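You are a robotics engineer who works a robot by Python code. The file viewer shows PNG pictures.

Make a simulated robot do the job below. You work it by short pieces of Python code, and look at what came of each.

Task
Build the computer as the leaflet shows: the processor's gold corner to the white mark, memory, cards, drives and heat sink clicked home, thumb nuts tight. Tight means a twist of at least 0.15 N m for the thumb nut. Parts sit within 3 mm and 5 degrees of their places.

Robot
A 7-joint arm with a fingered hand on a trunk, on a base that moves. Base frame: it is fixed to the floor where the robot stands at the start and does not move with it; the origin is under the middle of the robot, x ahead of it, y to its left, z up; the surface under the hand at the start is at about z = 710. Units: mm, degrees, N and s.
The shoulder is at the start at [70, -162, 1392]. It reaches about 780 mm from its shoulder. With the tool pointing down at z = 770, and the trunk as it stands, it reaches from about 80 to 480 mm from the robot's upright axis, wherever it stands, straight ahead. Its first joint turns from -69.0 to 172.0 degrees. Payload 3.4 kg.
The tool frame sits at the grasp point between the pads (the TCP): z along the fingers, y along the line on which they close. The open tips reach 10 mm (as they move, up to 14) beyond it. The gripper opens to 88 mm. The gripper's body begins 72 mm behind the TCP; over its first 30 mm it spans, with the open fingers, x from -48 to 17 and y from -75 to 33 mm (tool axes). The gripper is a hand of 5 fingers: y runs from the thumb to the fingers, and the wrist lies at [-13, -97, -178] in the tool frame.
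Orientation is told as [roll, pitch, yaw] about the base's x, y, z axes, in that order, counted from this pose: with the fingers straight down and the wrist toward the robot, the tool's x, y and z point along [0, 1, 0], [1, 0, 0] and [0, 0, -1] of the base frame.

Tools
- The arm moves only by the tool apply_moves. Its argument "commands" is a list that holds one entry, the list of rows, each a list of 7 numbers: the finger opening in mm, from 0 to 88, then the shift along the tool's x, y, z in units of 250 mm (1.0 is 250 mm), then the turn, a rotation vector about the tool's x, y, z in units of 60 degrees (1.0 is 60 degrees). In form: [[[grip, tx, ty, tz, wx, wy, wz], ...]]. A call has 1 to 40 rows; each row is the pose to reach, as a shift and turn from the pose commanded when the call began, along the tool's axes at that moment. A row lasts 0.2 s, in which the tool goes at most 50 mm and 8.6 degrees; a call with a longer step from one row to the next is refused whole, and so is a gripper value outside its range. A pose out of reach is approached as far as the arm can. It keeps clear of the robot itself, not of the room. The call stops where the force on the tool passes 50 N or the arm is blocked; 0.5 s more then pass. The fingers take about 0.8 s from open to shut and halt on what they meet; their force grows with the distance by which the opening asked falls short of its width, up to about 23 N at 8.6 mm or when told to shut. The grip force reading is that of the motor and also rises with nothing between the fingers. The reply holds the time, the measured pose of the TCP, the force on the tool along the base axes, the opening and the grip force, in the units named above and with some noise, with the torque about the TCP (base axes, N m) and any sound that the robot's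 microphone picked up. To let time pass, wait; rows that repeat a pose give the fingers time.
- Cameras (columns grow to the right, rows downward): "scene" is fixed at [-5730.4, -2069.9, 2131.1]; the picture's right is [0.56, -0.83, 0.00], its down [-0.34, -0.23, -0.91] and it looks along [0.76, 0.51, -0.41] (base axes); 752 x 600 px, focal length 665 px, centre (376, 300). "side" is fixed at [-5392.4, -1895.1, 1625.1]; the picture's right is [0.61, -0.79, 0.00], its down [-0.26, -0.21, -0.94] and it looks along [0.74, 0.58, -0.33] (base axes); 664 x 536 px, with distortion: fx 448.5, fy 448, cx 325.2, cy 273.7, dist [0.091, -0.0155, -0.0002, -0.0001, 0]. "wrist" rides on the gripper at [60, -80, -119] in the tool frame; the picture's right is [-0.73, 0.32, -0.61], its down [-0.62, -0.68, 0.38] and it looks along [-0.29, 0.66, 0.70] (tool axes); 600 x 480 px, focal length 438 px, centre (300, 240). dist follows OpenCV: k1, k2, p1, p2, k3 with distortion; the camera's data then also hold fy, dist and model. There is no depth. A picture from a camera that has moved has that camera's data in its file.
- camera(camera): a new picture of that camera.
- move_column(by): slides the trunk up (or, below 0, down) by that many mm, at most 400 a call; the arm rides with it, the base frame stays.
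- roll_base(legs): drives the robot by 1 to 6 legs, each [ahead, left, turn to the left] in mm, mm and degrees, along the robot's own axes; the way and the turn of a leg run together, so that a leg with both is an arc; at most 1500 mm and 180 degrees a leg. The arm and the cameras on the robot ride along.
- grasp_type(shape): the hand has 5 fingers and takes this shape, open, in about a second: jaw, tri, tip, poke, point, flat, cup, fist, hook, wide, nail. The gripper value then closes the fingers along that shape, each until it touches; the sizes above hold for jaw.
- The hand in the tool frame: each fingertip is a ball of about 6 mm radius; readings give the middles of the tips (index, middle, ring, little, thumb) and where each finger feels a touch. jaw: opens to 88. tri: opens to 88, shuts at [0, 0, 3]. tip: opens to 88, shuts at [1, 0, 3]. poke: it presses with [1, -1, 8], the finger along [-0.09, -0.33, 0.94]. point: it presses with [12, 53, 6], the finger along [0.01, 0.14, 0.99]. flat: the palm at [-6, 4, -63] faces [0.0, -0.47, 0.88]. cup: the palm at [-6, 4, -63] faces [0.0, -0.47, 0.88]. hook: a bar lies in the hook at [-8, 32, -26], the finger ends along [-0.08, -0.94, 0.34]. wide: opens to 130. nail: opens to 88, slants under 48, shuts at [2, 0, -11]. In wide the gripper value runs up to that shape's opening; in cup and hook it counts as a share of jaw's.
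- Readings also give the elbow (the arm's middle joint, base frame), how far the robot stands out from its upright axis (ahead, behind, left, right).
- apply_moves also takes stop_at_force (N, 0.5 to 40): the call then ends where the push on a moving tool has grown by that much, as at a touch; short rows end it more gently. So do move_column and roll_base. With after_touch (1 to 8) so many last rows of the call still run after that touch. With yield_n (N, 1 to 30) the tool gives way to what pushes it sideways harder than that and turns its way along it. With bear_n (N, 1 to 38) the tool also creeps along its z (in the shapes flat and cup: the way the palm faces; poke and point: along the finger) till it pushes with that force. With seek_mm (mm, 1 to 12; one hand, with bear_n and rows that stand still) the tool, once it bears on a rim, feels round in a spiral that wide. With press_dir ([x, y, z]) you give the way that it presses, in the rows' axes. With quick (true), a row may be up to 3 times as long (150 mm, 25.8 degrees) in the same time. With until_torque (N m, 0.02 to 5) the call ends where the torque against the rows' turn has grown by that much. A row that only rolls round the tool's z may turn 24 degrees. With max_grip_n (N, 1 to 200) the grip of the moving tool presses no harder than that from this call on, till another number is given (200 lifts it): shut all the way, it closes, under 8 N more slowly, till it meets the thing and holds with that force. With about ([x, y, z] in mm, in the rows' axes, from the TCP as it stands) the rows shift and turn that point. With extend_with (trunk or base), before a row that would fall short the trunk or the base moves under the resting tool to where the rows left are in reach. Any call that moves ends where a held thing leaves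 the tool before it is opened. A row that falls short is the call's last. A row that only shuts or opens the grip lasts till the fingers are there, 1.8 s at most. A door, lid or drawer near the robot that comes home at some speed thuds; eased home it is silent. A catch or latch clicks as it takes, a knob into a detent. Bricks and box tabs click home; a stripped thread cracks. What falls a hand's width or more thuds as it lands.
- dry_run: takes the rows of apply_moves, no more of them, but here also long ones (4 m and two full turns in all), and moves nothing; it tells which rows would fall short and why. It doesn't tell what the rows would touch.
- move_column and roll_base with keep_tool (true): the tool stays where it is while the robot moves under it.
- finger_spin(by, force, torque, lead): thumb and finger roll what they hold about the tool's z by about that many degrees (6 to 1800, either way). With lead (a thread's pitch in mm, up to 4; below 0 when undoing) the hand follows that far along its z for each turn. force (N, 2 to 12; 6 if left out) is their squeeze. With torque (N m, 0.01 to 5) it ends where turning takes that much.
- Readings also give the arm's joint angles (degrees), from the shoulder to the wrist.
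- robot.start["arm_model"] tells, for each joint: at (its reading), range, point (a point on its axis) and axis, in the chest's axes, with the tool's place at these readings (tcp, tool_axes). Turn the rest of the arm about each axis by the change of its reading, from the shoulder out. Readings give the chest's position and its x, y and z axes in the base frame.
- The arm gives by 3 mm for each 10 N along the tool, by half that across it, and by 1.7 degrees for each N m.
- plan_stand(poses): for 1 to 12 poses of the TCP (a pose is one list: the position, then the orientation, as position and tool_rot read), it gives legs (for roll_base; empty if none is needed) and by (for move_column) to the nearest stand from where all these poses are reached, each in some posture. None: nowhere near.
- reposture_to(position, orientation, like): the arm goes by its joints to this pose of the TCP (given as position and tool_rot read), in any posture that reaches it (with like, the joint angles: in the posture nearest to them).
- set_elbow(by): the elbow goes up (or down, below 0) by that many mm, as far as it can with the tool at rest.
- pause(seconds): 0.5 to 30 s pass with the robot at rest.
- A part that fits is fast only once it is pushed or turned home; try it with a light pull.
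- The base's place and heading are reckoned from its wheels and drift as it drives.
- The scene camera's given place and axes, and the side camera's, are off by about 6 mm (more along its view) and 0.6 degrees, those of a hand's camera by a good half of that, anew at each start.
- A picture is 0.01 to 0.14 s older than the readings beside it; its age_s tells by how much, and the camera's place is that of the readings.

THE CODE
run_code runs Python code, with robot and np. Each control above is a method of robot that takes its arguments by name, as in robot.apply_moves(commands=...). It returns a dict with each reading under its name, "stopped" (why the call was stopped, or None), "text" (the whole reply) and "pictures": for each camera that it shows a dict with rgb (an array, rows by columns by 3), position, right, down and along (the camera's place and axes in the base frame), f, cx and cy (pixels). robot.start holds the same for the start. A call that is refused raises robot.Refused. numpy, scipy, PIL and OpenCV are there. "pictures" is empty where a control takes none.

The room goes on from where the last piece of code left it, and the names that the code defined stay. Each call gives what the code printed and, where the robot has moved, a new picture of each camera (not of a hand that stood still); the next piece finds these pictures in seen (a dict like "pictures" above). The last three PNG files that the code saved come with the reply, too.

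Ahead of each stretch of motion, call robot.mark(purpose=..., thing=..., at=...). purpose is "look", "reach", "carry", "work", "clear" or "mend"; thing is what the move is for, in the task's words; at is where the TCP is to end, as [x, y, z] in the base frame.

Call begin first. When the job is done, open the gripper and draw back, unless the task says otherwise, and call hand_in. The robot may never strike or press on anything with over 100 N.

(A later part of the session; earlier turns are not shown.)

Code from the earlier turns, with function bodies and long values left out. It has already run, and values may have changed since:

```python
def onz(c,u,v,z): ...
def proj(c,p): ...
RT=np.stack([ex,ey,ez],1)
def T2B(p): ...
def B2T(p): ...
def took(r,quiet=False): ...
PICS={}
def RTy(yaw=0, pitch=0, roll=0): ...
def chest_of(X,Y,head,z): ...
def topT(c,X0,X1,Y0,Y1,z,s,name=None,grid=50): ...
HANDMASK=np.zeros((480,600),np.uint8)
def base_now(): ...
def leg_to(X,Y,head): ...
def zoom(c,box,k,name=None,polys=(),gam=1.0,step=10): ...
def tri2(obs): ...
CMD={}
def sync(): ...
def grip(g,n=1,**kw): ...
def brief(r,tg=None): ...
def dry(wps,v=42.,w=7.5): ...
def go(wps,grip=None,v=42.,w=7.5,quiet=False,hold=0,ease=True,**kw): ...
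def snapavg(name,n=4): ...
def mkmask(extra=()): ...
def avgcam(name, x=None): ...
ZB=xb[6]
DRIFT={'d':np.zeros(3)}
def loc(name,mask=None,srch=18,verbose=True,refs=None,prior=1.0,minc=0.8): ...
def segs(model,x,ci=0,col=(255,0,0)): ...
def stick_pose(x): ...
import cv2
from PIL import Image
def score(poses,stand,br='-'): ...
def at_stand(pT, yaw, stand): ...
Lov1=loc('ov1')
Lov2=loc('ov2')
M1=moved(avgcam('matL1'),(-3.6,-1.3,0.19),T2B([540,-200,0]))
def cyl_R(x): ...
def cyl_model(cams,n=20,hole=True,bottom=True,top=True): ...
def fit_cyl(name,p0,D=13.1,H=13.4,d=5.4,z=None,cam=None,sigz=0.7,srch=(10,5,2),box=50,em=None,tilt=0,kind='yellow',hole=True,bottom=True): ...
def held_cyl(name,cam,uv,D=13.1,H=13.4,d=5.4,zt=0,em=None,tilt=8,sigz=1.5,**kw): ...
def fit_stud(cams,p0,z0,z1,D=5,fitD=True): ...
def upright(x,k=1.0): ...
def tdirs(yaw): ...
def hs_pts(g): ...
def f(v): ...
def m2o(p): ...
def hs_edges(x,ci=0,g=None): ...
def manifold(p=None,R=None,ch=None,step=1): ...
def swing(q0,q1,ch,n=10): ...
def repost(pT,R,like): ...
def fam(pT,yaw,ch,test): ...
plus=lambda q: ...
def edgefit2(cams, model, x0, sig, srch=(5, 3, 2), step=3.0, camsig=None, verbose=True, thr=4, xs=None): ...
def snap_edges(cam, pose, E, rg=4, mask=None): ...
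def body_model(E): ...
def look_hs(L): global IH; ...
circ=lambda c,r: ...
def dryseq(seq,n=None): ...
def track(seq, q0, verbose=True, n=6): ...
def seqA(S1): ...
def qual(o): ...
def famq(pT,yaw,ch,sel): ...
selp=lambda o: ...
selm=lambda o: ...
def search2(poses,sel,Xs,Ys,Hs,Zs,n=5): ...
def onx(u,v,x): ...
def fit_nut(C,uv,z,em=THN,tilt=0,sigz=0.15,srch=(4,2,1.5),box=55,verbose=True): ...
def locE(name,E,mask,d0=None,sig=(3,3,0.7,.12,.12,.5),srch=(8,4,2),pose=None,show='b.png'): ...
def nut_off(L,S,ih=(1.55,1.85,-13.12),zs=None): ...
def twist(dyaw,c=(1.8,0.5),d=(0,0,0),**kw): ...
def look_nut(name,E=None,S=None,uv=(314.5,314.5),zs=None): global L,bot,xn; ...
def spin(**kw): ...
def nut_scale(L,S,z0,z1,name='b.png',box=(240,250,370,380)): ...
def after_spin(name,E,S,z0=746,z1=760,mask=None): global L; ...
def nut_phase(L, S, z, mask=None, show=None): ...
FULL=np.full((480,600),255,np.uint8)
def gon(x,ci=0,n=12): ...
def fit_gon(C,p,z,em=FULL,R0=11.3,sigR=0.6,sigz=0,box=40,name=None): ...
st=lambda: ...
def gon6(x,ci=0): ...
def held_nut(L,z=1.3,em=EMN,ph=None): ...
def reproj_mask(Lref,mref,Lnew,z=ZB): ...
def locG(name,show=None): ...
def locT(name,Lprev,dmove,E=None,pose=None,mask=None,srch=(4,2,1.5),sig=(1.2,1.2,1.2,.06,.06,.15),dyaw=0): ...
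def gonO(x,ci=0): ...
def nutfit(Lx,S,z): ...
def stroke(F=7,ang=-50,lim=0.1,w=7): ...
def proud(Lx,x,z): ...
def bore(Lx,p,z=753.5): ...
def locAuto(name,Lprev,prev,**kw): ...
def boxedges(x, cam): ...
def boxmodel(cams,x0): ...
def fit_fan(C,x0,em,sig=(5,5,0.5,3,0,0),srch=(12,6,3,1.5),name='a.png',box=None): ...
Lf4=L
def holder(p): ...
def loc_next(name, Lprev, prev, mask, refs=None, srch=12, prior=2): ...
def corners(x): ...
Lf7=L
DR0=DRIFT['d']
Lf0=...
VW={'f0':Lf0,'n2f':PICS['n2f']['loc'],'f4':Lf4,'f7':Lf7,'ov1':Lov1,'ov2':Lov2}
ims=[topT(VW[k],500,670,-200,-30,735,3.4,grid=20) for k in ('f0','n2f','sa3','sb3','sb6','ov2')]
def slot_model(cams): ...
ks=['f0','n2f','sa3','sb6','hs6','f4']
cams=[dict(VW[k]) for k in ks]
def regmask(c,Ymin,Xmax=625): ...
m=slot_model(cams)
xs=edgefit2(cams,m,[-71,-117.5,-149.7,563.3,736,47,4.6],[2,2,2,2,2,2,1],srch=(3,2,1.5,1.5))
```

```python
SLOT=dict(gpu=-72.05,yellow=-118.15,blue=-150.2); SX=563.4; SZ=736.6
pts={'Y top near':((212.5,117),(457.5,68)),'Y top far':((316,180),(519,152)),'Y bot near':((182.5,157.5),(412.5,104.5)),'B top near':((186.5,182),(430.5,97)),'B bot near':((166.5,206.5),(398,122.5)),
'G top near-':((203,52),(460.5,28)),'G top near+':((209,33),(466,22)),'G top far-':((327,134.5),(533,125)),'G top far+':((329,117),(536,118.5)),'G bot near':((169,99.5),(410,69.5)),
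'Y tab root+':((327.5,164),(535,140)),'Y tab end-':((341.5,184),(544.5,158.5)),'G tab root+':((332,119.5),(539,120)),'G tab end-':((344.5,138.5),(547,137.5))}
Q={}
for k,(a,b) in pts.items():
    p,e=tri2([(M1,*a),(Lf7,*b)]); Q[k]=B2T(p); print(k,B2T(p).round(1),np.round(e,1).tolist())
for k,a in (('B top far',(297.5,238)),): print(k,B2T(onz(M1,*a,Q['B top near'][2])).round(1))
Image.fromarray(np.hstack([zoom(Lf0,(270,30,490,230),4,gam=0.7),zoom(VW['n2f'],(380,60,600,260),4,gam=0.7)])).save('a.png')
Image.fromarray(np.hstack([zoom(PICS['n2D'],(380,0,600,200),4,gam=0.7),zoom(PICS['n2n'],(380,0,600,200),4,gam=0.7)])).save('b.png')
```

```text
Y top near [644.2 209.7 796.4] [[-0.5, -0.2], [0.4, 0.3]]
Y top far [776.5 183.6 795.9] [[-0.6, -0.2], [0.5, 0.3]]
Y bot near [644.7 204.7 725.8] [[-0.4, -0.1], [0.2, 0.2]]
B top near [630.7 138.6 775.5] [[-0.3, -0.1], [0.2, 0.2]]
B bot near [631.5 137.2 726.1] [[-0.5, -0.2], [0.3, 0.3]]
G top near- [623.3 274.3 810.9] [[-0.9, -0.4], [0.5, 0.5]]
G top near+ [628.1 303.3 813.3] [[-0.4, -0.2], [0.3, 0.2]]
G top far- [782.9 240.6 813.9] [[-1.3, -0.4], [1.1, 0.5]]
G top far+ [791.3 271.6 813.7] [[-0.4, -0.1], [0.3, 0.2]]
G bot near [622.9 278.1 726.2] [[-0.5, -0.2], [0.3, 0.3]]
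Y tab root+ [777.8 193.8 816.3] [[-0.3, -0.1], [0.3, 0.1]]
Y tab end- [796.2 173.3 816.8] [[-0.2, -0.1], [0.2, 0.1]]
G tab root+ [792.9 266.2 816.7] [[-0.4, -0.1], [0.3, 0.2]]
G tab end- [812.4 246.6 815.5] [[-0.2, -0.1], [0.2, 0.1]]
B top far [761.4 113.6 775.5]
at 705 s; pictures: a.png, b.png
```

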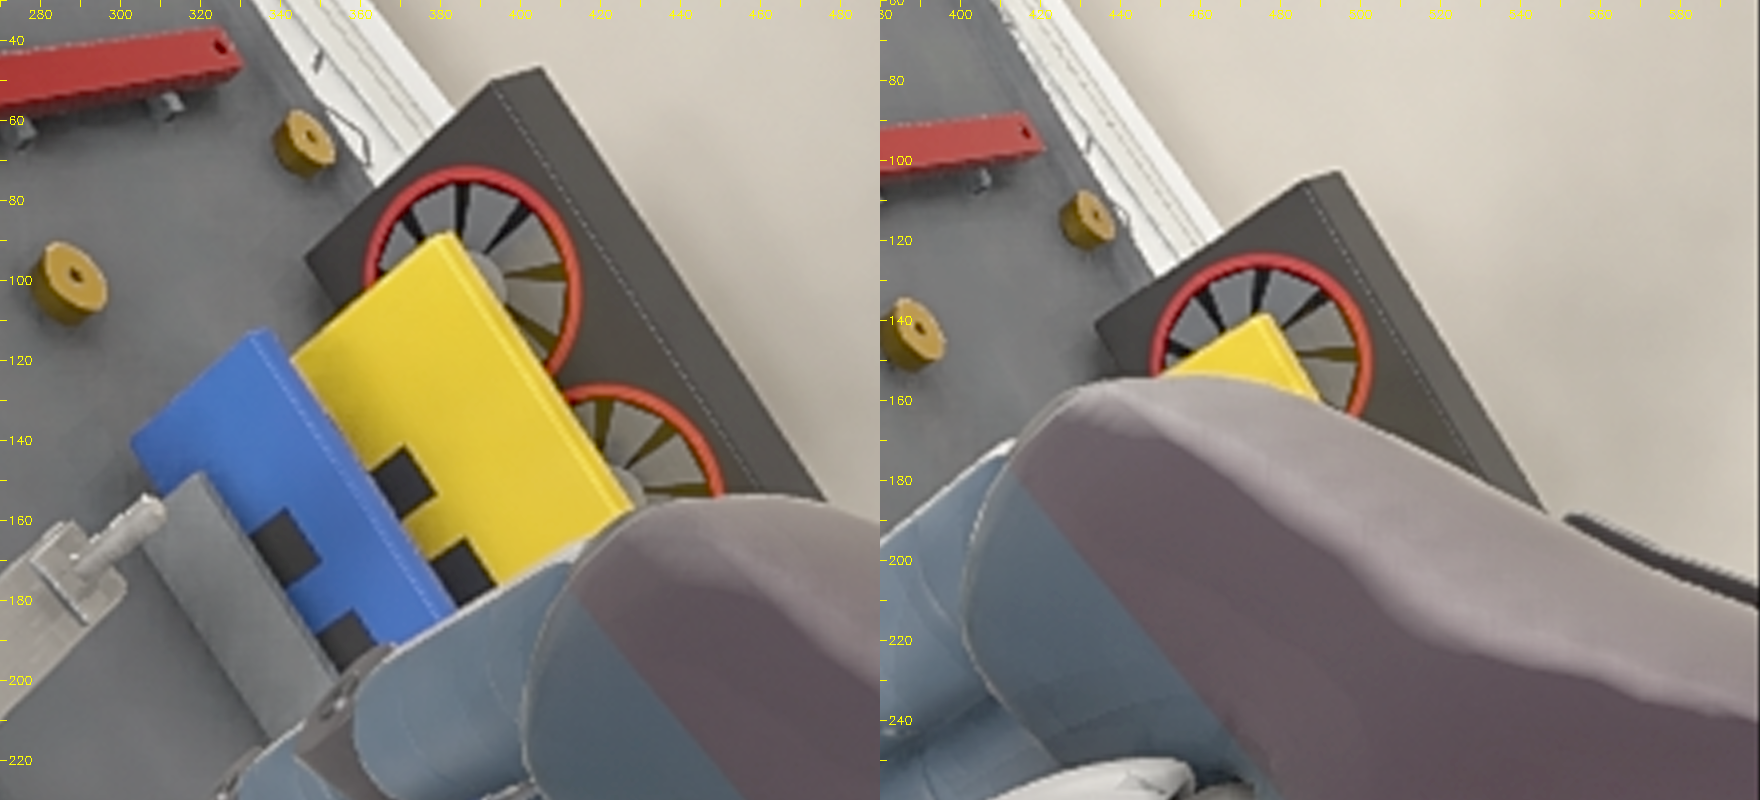

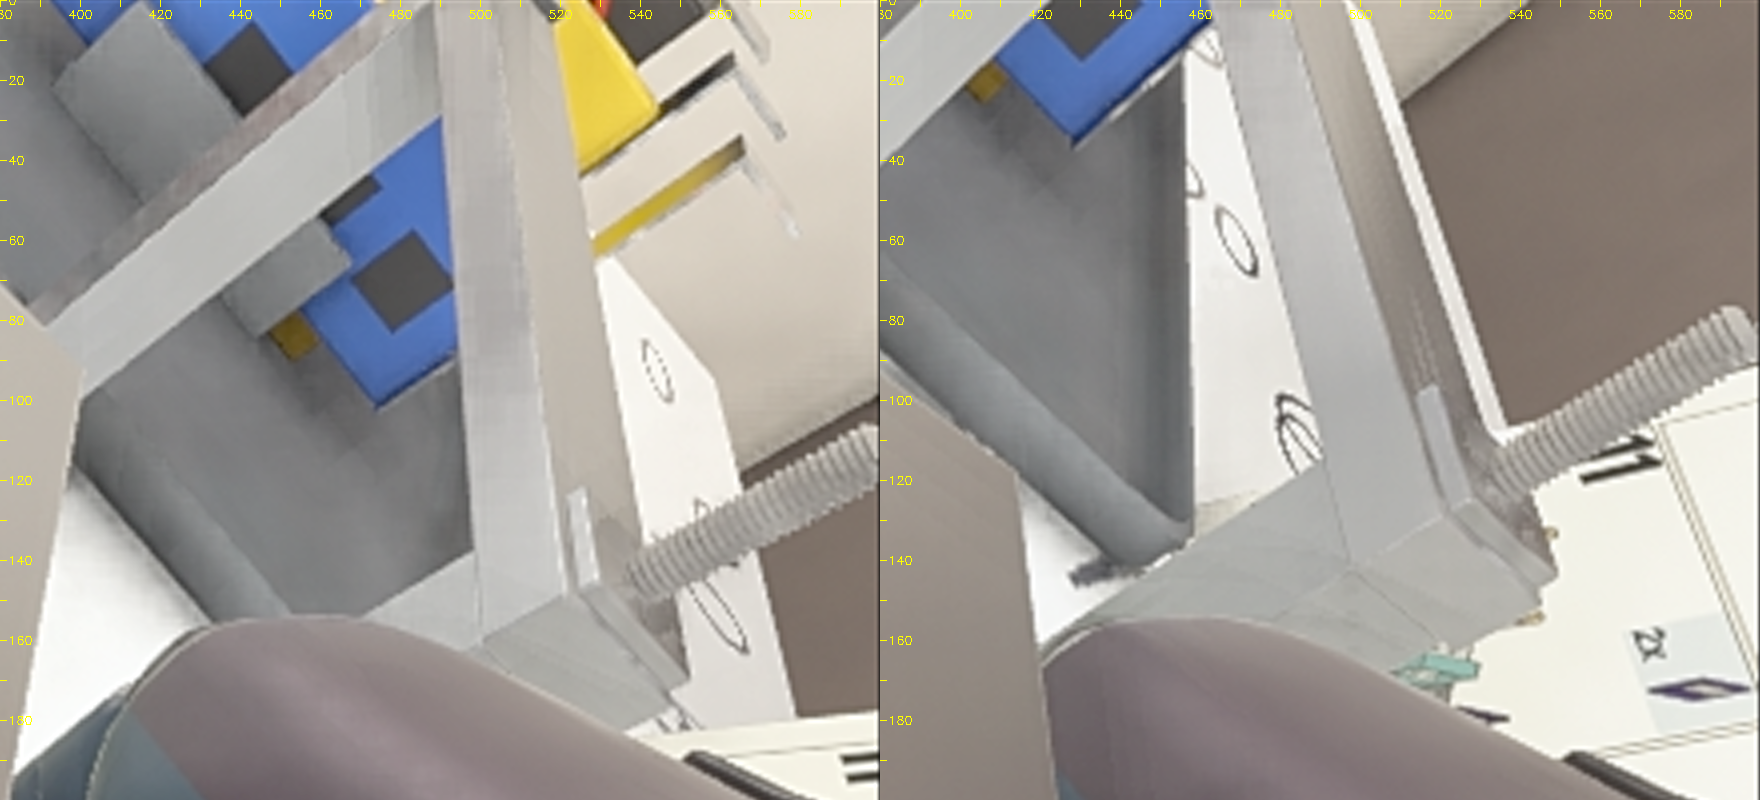

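```python
psC=[([707,273,810],79),([707,273,860],79),([696,131,772],79),([712,201,840],79),([565,-150,784],90),([545,-150,830],90),([550,-80,870],90)]
o=search2(psC,selm,(155,),range(-100,201,50),range(0,76,15),(1135,1180,1225),n=10)
psB=[([542,255,724],-11),([642,-117,835],0),([642,-117,875],0)]
psN=[([587,170,726],80),([595,335,726],80),([642,-182,850],90),([642,-52,850],90)]
for sc,st,qs in o[:10]:
    ch=chest_of(*st); print(st,[round(famq(p,y,ch,selm)[0]) for p,y in psB],[round(famq(p,y,ch,selp)[0]) for p,y in psB],[round(famq(p,y,ch,selm)[0]) for p,y in psN])
```

```text
(22, (155, 100, 15, 1225), [[73, 11, -115, 50, 125, -26, -46, 32, 1124], [75, 17, -104, 61, 105, -33, -30, 40, 1140], [55, 34, -84, 65, 99, -36, -50, 45, 1070], [69, 28, -96, 67, 101, -35, -36, 46, 1121], [-2, 67, -27, 85, 110, -55, -92, 26, 1095], [-19, 72, -8, 98, 109, -56, -85, 25, 1124], [-10, 69, -10, 111, 97, -59, -64, 22, 1108]])
(22, (155, 150, 0, 1180), [[78, -1, -115, 47, 131, -35, -53, 22, 1102], [72, 5, -88, 56, 96, -49, -37, 28, 1088], [72, 21, -108, 61, 125, -35, -63, 39, 1081], [81, 13, -111, 61, 124, -37, -50, 36, 1123], [70, 65, -108, 79, 135, -52, -103, 29, 1120], [86, 71, -121, 91, 134, -51, -98, 26, 1157], [83, 70, -108, 104, 121, -50, -76, 31, 1156]])
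(22, (155, 200, 0, 1180), [[79, 8, -115, 56, 129, -33, -54, 31, 1108], [78, 13, -99, 64, 108, -43, -40, 36, 1111], [70, 28, -103, 62, 123, -39, -67, 41, 1076], [79, 21, -106, 65, 120, -40, -53, 41, 1117], [70, 65, -110, 69, 141, -59, -113, 22, 1120], [87, 72, -124, 81, 141, -57, -108, 23, 1160], [89, 73, -116, 97, 129, -54, -88, 27, 1167]])
(20, (155, 50, 15, 1180), [[79, 4, -117, 48, 127, -29, -40, 27, 1106], [81, 9, -106, 57, 109, -35, -26, 32, 1125], [61, 31, -87, 71, 91, -38, -35, 43, 1046], [76, 22, -99, 67, 100, -37, -27, 44, 1102], [0, 70, -26, 100, 103, -54, -75, 27, 1065], [-18, 70, -2, 110, 100, -60, -68, 21, 1073], [4, 70, -19, 120, 93, -61, -48, 20, 1071]])
(20, (155, 150, 0, 1135), [[72, 4, -88, 55, 96, -49, -37, 27, 1040], [78, 7, -89, 61, 98, -51, -32, 30, 1071], [75, 25, -104, 69, 115, -39, -52, 42, 1056], [85, 16, -106, 67, 118, -41, -43, 39, 1099], [84, 68, -119, 86, 136, -53, -99, 28, 1109], [94, 75, -121, 96, 131, -56, -92, 25, 1129], [101, 71, -121, 107, 125, -52, -74, 26, 1144]])
(20, (155, 200, 0, 1225), [[72, 4, -114, 45, 134, -34, -64, 27, 1119], [77, 9, -109, 57, 121, -36, -50, 32, 1147], [66, 22, -108, 51, 135, -38, -80, 29, 1098], [76, 18, -110, 57, 128, -37, -62, 36, 1140], [59, 60, -101, 59, 141, -59, -118, 22, 1129], [70, 69, -110, 75, 139, -57, -112, 24, 1170], [82, 69, -117, 92, 132, -49, -94, 30, 1195]])
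(19, (155, 150, 15, 1225), [[68, 22, -102, 60, 107, -31, -40, 45, 1110], [72, 26, -97, 69, 98, -36, -30, 45, 1131], [53, 40, -84, 67, 105, -36, -58, 45, 1077], [65, 35, -89, 72, 99, -39, -40, 42, 1112], [1, 72, -34, 76, 122, -57, -105, 24, 1115], [-26, 73, -1, 89, 116, -60, -96, 21, 1134], [-22, 76, -2, 105, 108, -56, -77, 25, 1144]])
(19, (155, 200, 0, 1135), [[77, 13, -98, 63, 108, -43, -40, 36, 1062], [87, 14, -106, 68, 116, -41, -38, 37, 1112], [76, 31, -105, 70, 122, -40, -61, 41, 1063], [86, 23, -108, 70, 121, -41, -48, 39, 1105], [85, 68, -122, 76, 142, -59, -109, 22, 1110], [98, 75, -127, 86, 137, -62, -102, 19, 1133], [96, 76, -115, 101, 127, -60, -82, 21, 1135]])
(17, (155, 100, 0, 1135), [[73, -6, -91, 43, 101, -47, -40, 17, 1046], [79, -3, -91, 50, 102, -50, -33, 20, 1076], [75, 19, -102, 66, 111, -38, -46, 42, 1050], [78, 9, -94, 60, 105, -47, -37, 32, 1071], [82, 66, -114, 93, 129, -47, -88, 33, 1102], [87, 72, -113, 103, 124, -51, -80, 30, 1120], [92, 67, -111, 112, 117, -49, -61, 32, 1131]])
(13, (155, 0, 15, 1135), [[83, -5, -121, 38, 136, -34, -40, 18, 1085], [87, -1, -111, 47, 120, -38, -28, 22, 1109], [71, 26, -96, 72, 93, -36, -24, 45, 1039], [79, 15, -95, 63, 98, -43, -22, 38, 1075], [10, 72, -32, 111, 97, -54, -59, 27, 1031], [-5, 72, -10, 120, 96, -61, -52, 20, 1036], [92, 76, -112, 126, 99, -41, -35, 18, 1128]])
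(155, 100, 15, 1225) [8, 26, 22] [8, -1, -1] [42, 28, 21, 31]
(155, 150, 0, 1180) [7, 32, 30] [7, -1, -1] [43, 22, 14, 29]
(155, 200, 0, 1180) [8, 29, 25] [6, -70, -73] [43, 31, 4, 23]
(155, 50, 15, 1180) [7, 22, 18] [7, 5, 1] [44, 21, 19, 32]
(155, 150, 0, 1135) [6, 29, 26] [6, -1, -1] [43, 25, 13, 26]
(155, 200, 0, 1225) [13, 35, 30] [7, -1, -70] [43, 27, 0, 24]
(155, 150, 15, 1225) [10, 32, 27] [6, -1, -59] [43, 38, 16, 26]
(155, 200, 0, 1135) [5, 25, 22] [5, -73, -1] [44, 34, 4, 21]
(155, 100, 0, 1135) [3, 27, 24] [3, 1, -1] [43, 15, 18, 32]
(155, 0, 15, 1135) [2, 16, 13] [2, 15, 9] [42, 13, 19, 38]
at 705 s; pictures: none, as the robot has not moved
```

```python
cs=[robot.camera(camera='scene')['pictures']['scene'] for i in range(5)]; Sc=dict(cs[-1]); Sc['rgb']=np.mean([c['rgb'] for c in cs],0).astype(np.uint8)
X,Y,Hh=base_now()
polys=[(circ([X,Y,20],261),(0,255,0)),(circ([155,100,20],261),(255,0,0)),([T2B([339,-830,710]),T2B([339,440,710])],(0,255,255)),([T2B([339,-830,0]),T2B([339,440,0])],(0,255,255))]
zoom(Sc,(500,130,700,280),7,'a.png',gam=0.7,polys=polys)
ks=['n1a','n2a','f4']
ims=[]
for k in ks:
    c=avgcam(k); ims.append(zoom(c,(0,0,300,400),2,gam=0.8,step=50,polys=[([p for p in circ([155,100,0],261) if (p-c['position'])@c['along']>50] or [c['position']+c['along']],(255,0,0))]))
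Image.fromarray(np.hstack(ims)).save('b.png')
print(B2T(onz(avgcam('n1a'),120,252,60)).round())
```

```text
[ 19. 425.  60.]
at 705 s; pictures: a.png, b.png
```

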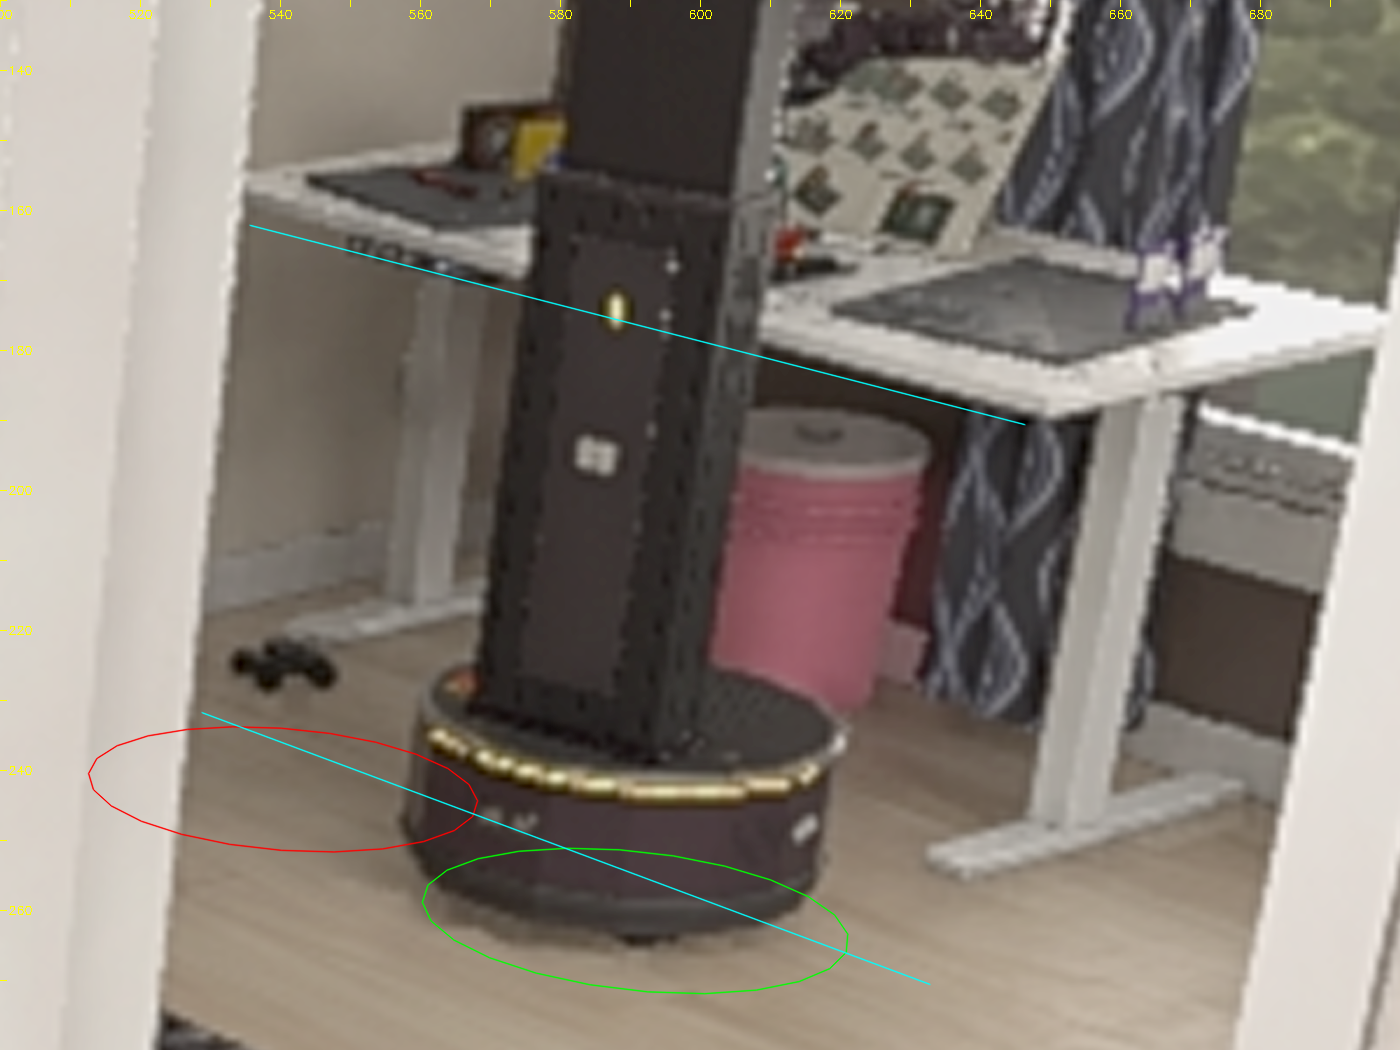

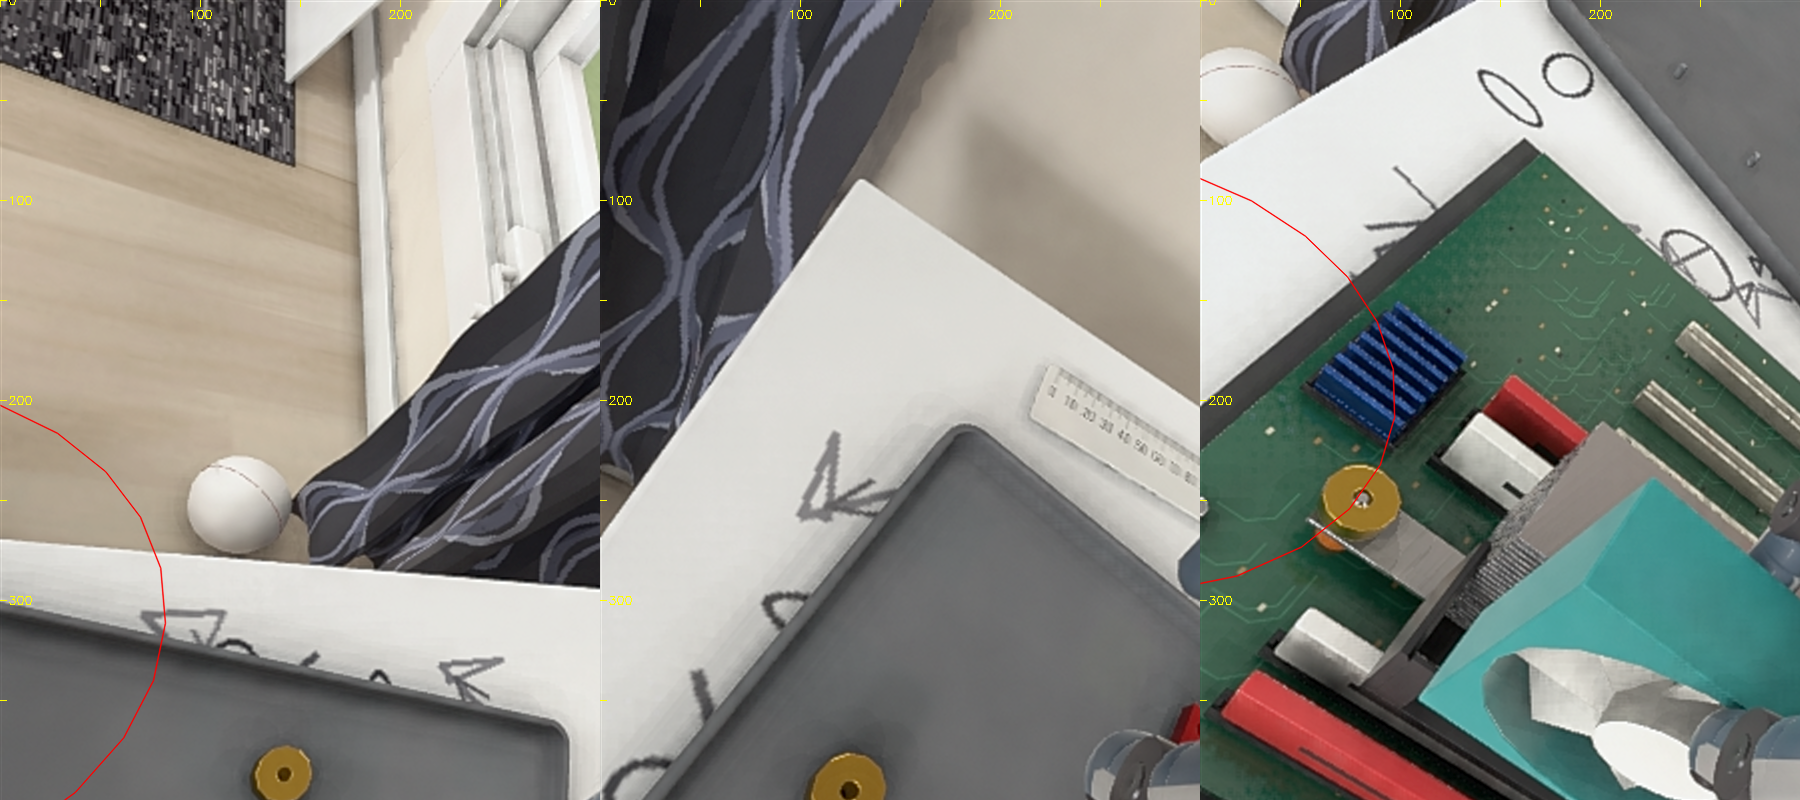

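```python
tl=B2T(onz(avgcam('n2a'),131,89,710)); print('table front-left',tl.round())
# known points: table front-left corner, front-right corner, base centre at floor, fan, yellow card
obs=[([tl[0]+4,tl[1]+4,710],(535.5,156.5)),([539.5,-280,848],(610.5,152)),([644,208,796],(573.5,147.2)),([623,304,813],(566,145))]
for P,uv in obs: print((np.array(uv)-proj(Sc,T2B(P))).round(1))
cb=proj(Sc,np.array(circ([X,Y,30],261))); print(cb.min(0).round(1),cb.max(0).round(1))
off=np.array([-2.3,-6.0])
for nm,uv in (('car wheel a',(538.3,228.7)),('car wheel b',(546.5,228.3)),('car wheel c',(534.5,226.5)),('left foot front',(543,222)),('right foot front',(636,255.5))):
    print(nm,[B2T(onz(Sc,*(np.array(uv)-[-2.3,o]),0)).round()[:2].tolist() for o in (-5,-6,-7)])
for Yb in (0,30,50,70,90):
    o=search2(psC,selm,(155,),(Yb,),range(0,46,5),(1135,1180,1225),n=2)
```

```text
table front-left [334. 481. 710.]
[ 3.3 -4.8]
[-0.8 -7. ]
[-3.4 -6.8]
[-2.  -5.7]
[560.4 250.1] [621.2 270.8]
car wheel a [[396.0, 330.0], [373.0, 307.0], [350.0, 285.0]]
car wheel b [[475.0, 295.0], [452.0, 272.0], [429.0, 250.0]]
car wheel c [[415.0, 402.0], [391.0, 379.0], [368.0, 355.0]]
left foot front [[596.0, 463.0], [572.0, 439.0], [548.0, 415.0]]
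right foot front [[588.0, -694.0], [567.0, -711.0], [545.0, -727.0]]
(14, (155, 0, 20, 1180), [[78, 1, -120, 39, 133, -30, -41, 24, 1103], [86, 5, -120, 50, 128, -30, -31, 27, 1144], [61, 31, -87, 70, 87, -36, -28, 45, 1046], [79, 20, -106, 64, 105, -33, -24, 41, 1116], [-8, 69, -19, 106, 97, -49, -65, 32, 1061], [-24, 73, -1, 117, 96, -51, -59, 27, 1088], [8, 73, -27, 124, 87, -53, -37, 20, 1084]])
(13, (155, 0, 15, 1135), [[83, -5, -121, 38, 136, -34, -40, 18, 1085], [87, -1, -111, 47, 120, -38, -28, 22, 1109], [71, 26, -96, 72, 93, -36, -24, 45, 1039], [79, 15, -95, 63, 98, -43, -22, 38, 1075], [10, 72, -32, 111, 97, -54, -59, 27, 1031], [-5, 72, -10, 120, 96, -61, -52, 20, 1036], [92, 76, -112, 126, 99, -41, -35, 18, 1128]])
(15, (155, 30, 10, 1135), [[83, -7, -120, 40, 135, -35, -42, 16, 1085], [78, -1, -88, 48, 95, -49, -26, 22, 1072], [71, 24, -96, 71, 96, -38, -30, 43, 1037], [79, 13, -95, 62, 100, -44, -26, 36, 1073], [22, 70, -42, 106, 100, -57, -64, 24, 1030], [16, 76, -33, 115, 102, -58, -59, 23, 1058], [91, 73, -111, 122, 105, -43, -43, 22, 1128]])
(15, (155, 30, 15, 1135), [[85, 3, -119, 50, 127, -31, -34, 26, 1093], [80, 8, -91, 57, 95, -46, -21, 31, 1079], [71, 31, -96, 76, 94, -36, -26, 45, 1041], [82, 20, -101, 69, 102, -39, -23, 42, 1088], [-3, 70, -15, 108, 98, -60, -65, 21, 1021], [-17, 79, -2, 117, 104, -56, -61, 25, 1070], [17, 73, -26, 125, 95, -62, -40, 19, 1046]])
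(20, (155, 50, 15, 1180), [[79, 4, -117, 48, 127, -29, -40, 27, 1106], [81, 9, -106, 57, 109, -35, -26, 32, 1125], [61, 31, -87, 71, 91, -38, -35, 43, 1046], [76, 22, -99, 67, 100, -37, -27, 44, 1102], [0, 70, -26, 100, 103, -54, -75, 27, 1065], [-18, 70, -2, 110, 100, -60, -68, 21, 1073], [4, 70, -19, 120, 93, -61, -48, 20, 1071]])
(20, (155, 50, 20, 1225), [[73, 9, -116, 45, 128, -26, -44, 31, 1123], [78, 14, -111, 57, 112, -29, -28, 36, 1152], [51, 34, -77, 66, 89, -37, -41, 44, 1058], [66, 27, -90, 66, 93, -37, -29, 44, 1109], [-12, 67, -18, 93, 105, -50, -83, 31, 1093], [-30, 75, -4, 105, 108, -46, -78, 35, 1140], [-15, 68, -6, 116, 90, -56, -54, 25, 1102]])
(19, (155, 70, 5, 1135), [[77, -4, -102, 44, 112, -41, -38, 19, 1063], [79, -1, -92, 51, 100, -48, -29, 22, 1078], [75, 22, -102, 69, 106, -36, -39, 45, 1050], [78, 12, -94, 63, 102, -45, -31, 35, 1072], [82, 71, -116, 100, 126, -43, -83, 31, 1106], [31, 75, -47, 109, 107, -62, -67, 19, 1060], [93, 71, -112, 117, 112, -46, -54, 27, 1131]])
(19, (155, 70, 10, 1180), [[78, 0, -117, 44, 130, -31, -45, 23, 1103], [73, 6, -89, 54, 94, -45, -28, 29, 1091], [65, 27, -94, 67, 100, -36, -41, 45, 1057], [78, 17, -105, 64, 109, -36, -34, 40, 1113], [23, 71, -51, 95, 109, -52, -80, 29, 1077], [4, 74, -26, 106, 105, -58, -72, 23, 1088], [26, 72, -43, 116, 97, -58, -52, 23, 1089]])
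(22, (155, 90, 15, 1225), [[73, 9, -115, 48, 127, -27, -47, 32, 1123], [78, 14, -110, 59, 112, -30, -32, 37, 1151], [55, 33, -85, 64, 98, -35, -49, 46, 1069], [69, 26, -97, 66, 101, -35, -36, 46, 1120], [-1, 67, -28, 87, 109, -55, -90, 26, 1093], [-18, 72, -9, 99, 108, -55, -83, 26, 1122], [-3, 73, -20, 112, 98, -54, -63, 27, 1125]])
(19, (155, 90, 10, 1180), [[78, 4, -116, 50, 126, -30, -43, 27, 1106], [73, 10, -88, 59, 92, -46, -27, 33, 1089], [65, 30, -94, 69, 101, -36, -43, 45, 1059], [79, 20, -105, 67, 109, -35, -35, 42, 1114], [13, 70, -37, 93, 107, -58, -82, 23, 1065], [0, 76, -22, 104, 108, -59, -76, 22, 1094], [21, 74, -39, 115, 101, -58, -57, 23, 1096]])
at 705 s; pictures: none, as the robot has not moved
```

```python
S4=(153,45,18); CB=np.array([697,131,775.5])
p1,y1=at_stand(m2o([CB[0],CB[1],895]),79,S4); print(p1,y1)
p0=B2T(CMD['p'])
wps=[(T2B([p0[0],p0[1],848]),None,38.),(T2B([p0[0],p0[1]-2,875]),None,38.),(T2B([p0[0]+25,p0[1]-35,897]),RTy(87),38.),(T2B(p1),RTy(y1),34.)]
rr=dry(wps)
rr2=dryseq([((*S4,1225),[697,131,895],79),((*S4,1225),[697,131,772],79),((*S4,1225),[690,131,820],79),((*S4,1225),[545,20,825],90),((*S4,1225),[545,-150,825],90),((*S4,1225),[565,-150,784],90),((*S4,1225),[560,-100,880],90),((*S4,1225),[707,273,860],79),((*S4,1225),[707,273,810],79)])
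if 'every row is in reach' in rr['text']:
    robot.mark(purpose='clear',thing='fan',at=T2B([p0[0],p0[1],880]).tolist())
    grip(38,max_grip_n=200); r=go(wps,v=36)
    robot.mark(purpose='reach',thing='blue card',at=T2B(CB).tolist())
    r=robot.roll_base(legs=[leg_to(*S4)]); took(r,True); brief(r); sync(); print(base_now()); snapavg('c0')
```

```text
[ 716.89086227 -497.98987617  895.        ] 71.16907421993481
every row is in reach

every row is in reach
t=706.2 T=[537.8, -280.4, 846.0] rot=[-0.0, -0.4, 90.3] F=[0.4, 0.8, -0.5] M=[-0.03, -0.03, 0.03] w=38.8 ff=0.0 q=[63, 11, -96, 89, 61, -42, 3]
   | mean force: [0.17, -0.18, 1.03]
t=708.6 T=[716.9, -501.1, 894.5] rot=[0.2, -0.3, 71.3] F=[-0.1, 0.5, -0.5] M=[0.04, -0.01, -0.04] w=35.3 ff=0.1 q=[68, 41, -85, 83, 89, -43, -25] err=[-0.0, -3.1, -0.5]
t=712.2 T=[696.5, 133.3, 893.7] rot=[0.1, -0.4, 78.6] F=[0.7, 0.3, -0.1] M=[-0.0, -0.02, 0.02] w=35.3 ff=0.0 q=[68, 41, -86, 84, 89, -43, -24]
(np.float64(149.13170197244142), np.float64(54.5008758351911), np.float64(17.969074219934814))
at 712 s; pictures: scene, wrist, side
```

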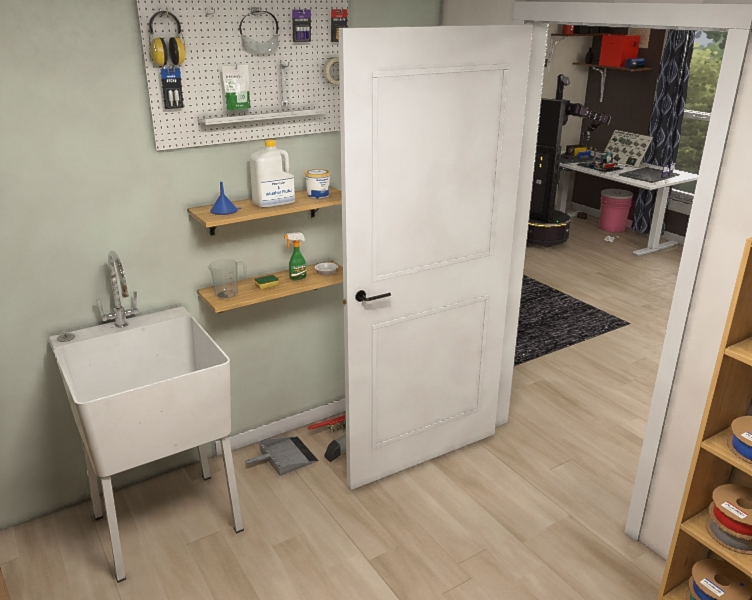

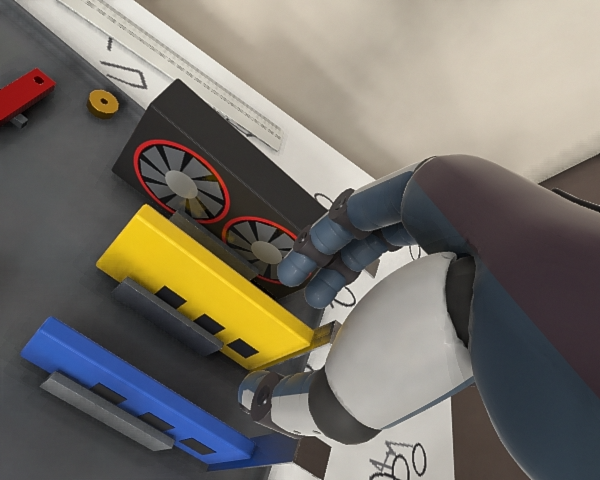

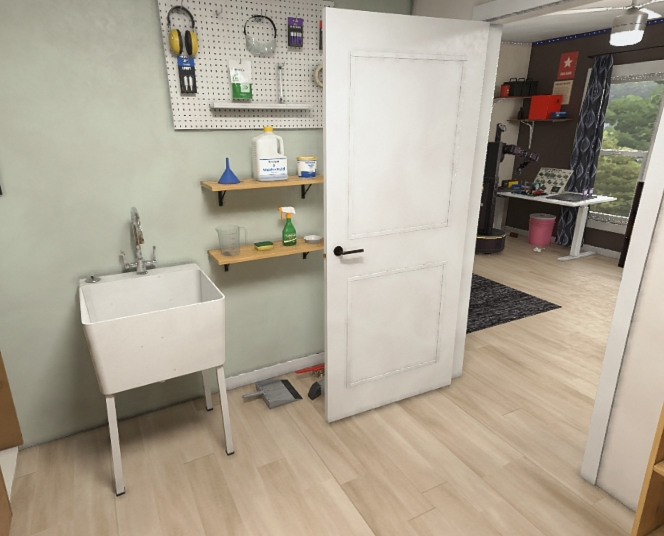

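```python
C0=avgcam('c0')
zoom(C0,(0,300,340,480),5,'b.png',gam=0.7)
def cardmodel(cams,flags):
    # edges seen from -Y, above: top outline, near end, bottom of the -Y face
    def m(x,ci=0):
        o,R=stick_pose(x[:6]); a,b,h=x[6]/2,x[7]/2,x[8]; f=flags[ci]
        E=[([-a+1,b,0],[a-2,b,0]),([-a,-b+.5,0],[-a,b-.5,0]),([-a,-b,-1],[-a,-b,-h+1]) if 'n' not in f else ([-a,b,-1],[-a,b,-h+1]),([-a+1,-b,-h],[-a+22,-b,-h])]
        if 't' in f: E+=[([-a+1,-b,0],[a-1,-b,0])]
        if 'f' in f: E+=[([a,-b,-1],[a,-b,-h+1]),([a-22,-b,-h],[a-1,-b,-h])]
        if 'n' in f: E+=[([-a,-b+.5,-h],[-a,b-.5,-h])]
        return (o+np.array(E,float)@R.T)@RT.T
    return m
for nm,uv,z in (('B top near+',(50,317),775.5),('B top near-',(44,326),775.5),('B top far-',(251,457),775.5),('B bot near',(21.5,356),726),('B bot far',(207,468),726),('Y top near+',(146,204),796),('Y top far-',(308,340),796),('Y bot near',(96,263),726),('G top near+',(178,78),813.5),('G top near-',(152,108),813.5),('G bot near',(112,168),726)):
    print(nm,B2T(onz(C0,*uv,z)).round(1))
```

```text
B top near+ [631.5 145.  775.5]
B top near- [631.2 139.9 775.5]
B top far- [760.9 113.4 775.5]
B bot near [631.2 135.5 726. ]
B bot far [759.8 108.9 726. ]
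Y top near+ [645.4 217.4 796. ]
Y top far- [772.4 185.5 796. ]
Y bot near [642.5 205.  726. ]
G top near+ [626.1 302.8 813.5]
G top near- [622.1 267.2 813.5]
G bot near [621.1 279.2 726. ]
at 712 s; pictures: b.png
```

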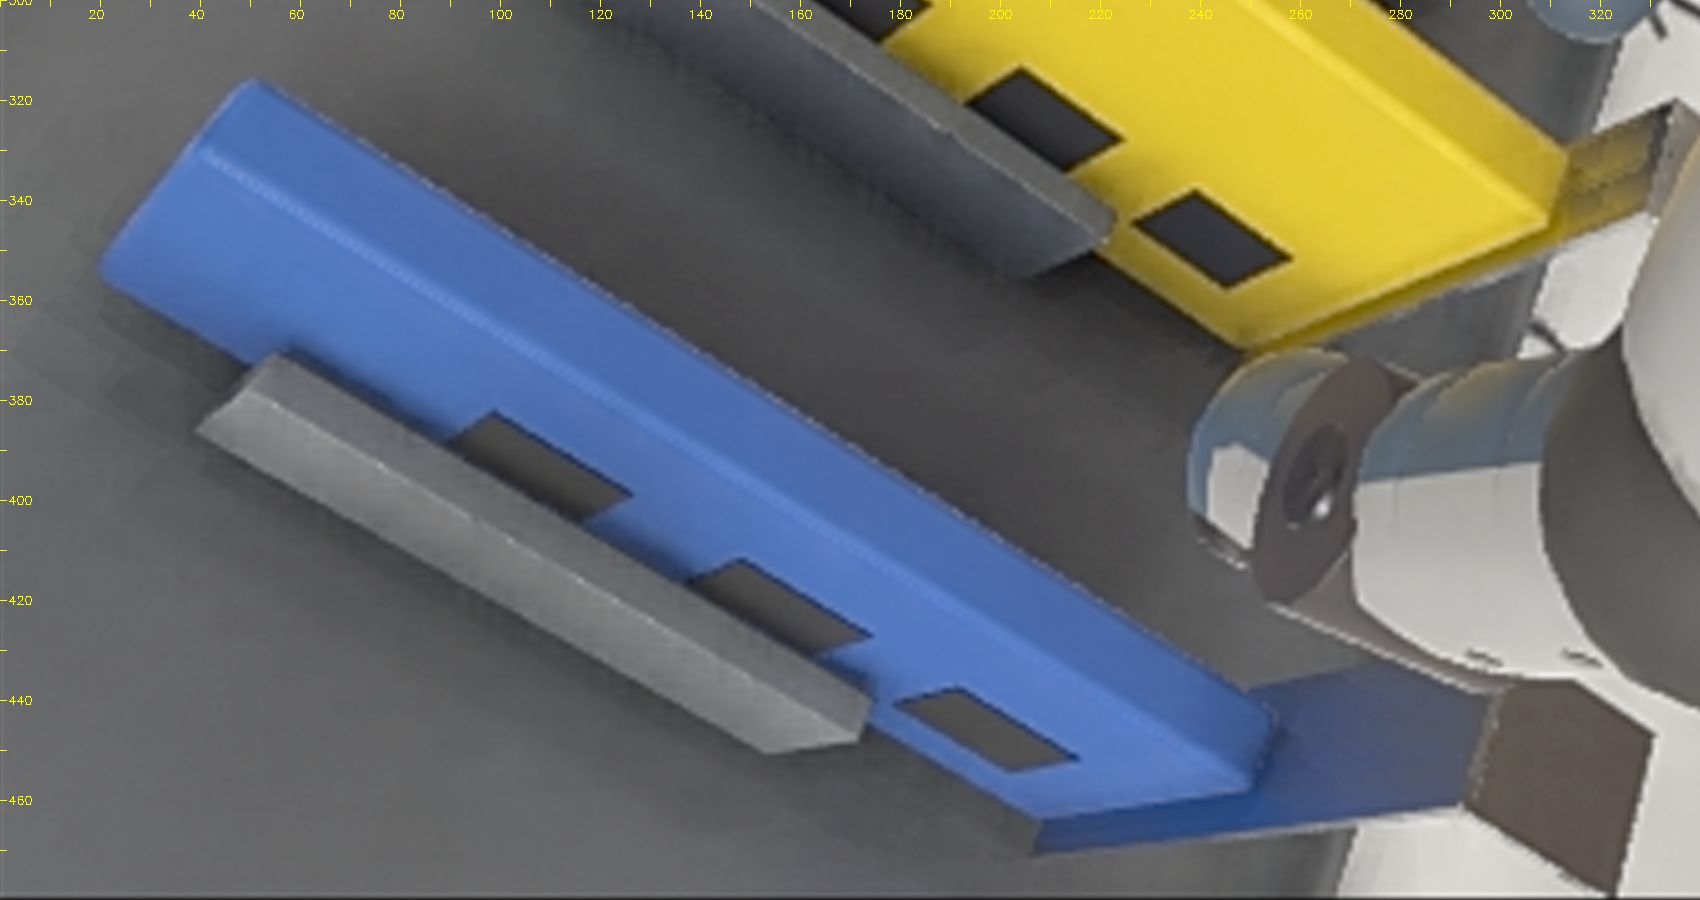

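```python
import inspect
from PIL import Image
Image.fromarray(np.clip(C0['rgb'],0,255).astype(np.uint8)).resize((1200,960),Image.LANCZOS).save('/tmp/c0.png')
```

```text
at 712 s; pictures: c0.png
```

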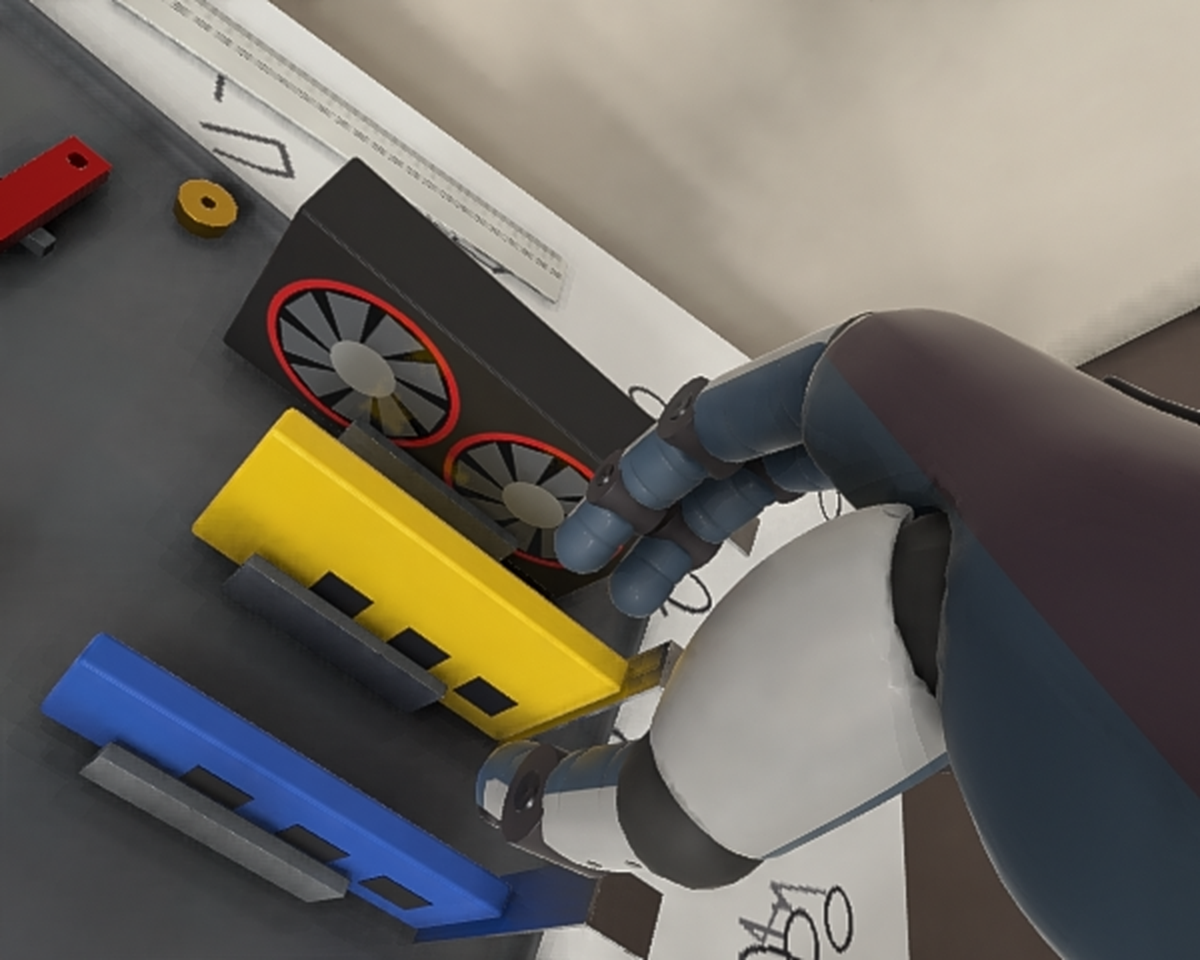

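```python
C0['emask']=FULL
xb0=[697,129,775.5,-11,0,0,133,9.5,49.5]
m=cardmodel([C0],['tf'])
zoom(C0,(10,305,345,480),4,'a.png',gam=0.7,polys=segs(m,xb0,0))
zoom(C0,(10,305,345,480),4,'b.png',gam=0.7)
zoom(C0,(85,195,350,380),4,'c.png',gam=0.7)
```

```text
at 712 s; pictures: a.png, b.png, c.png
```

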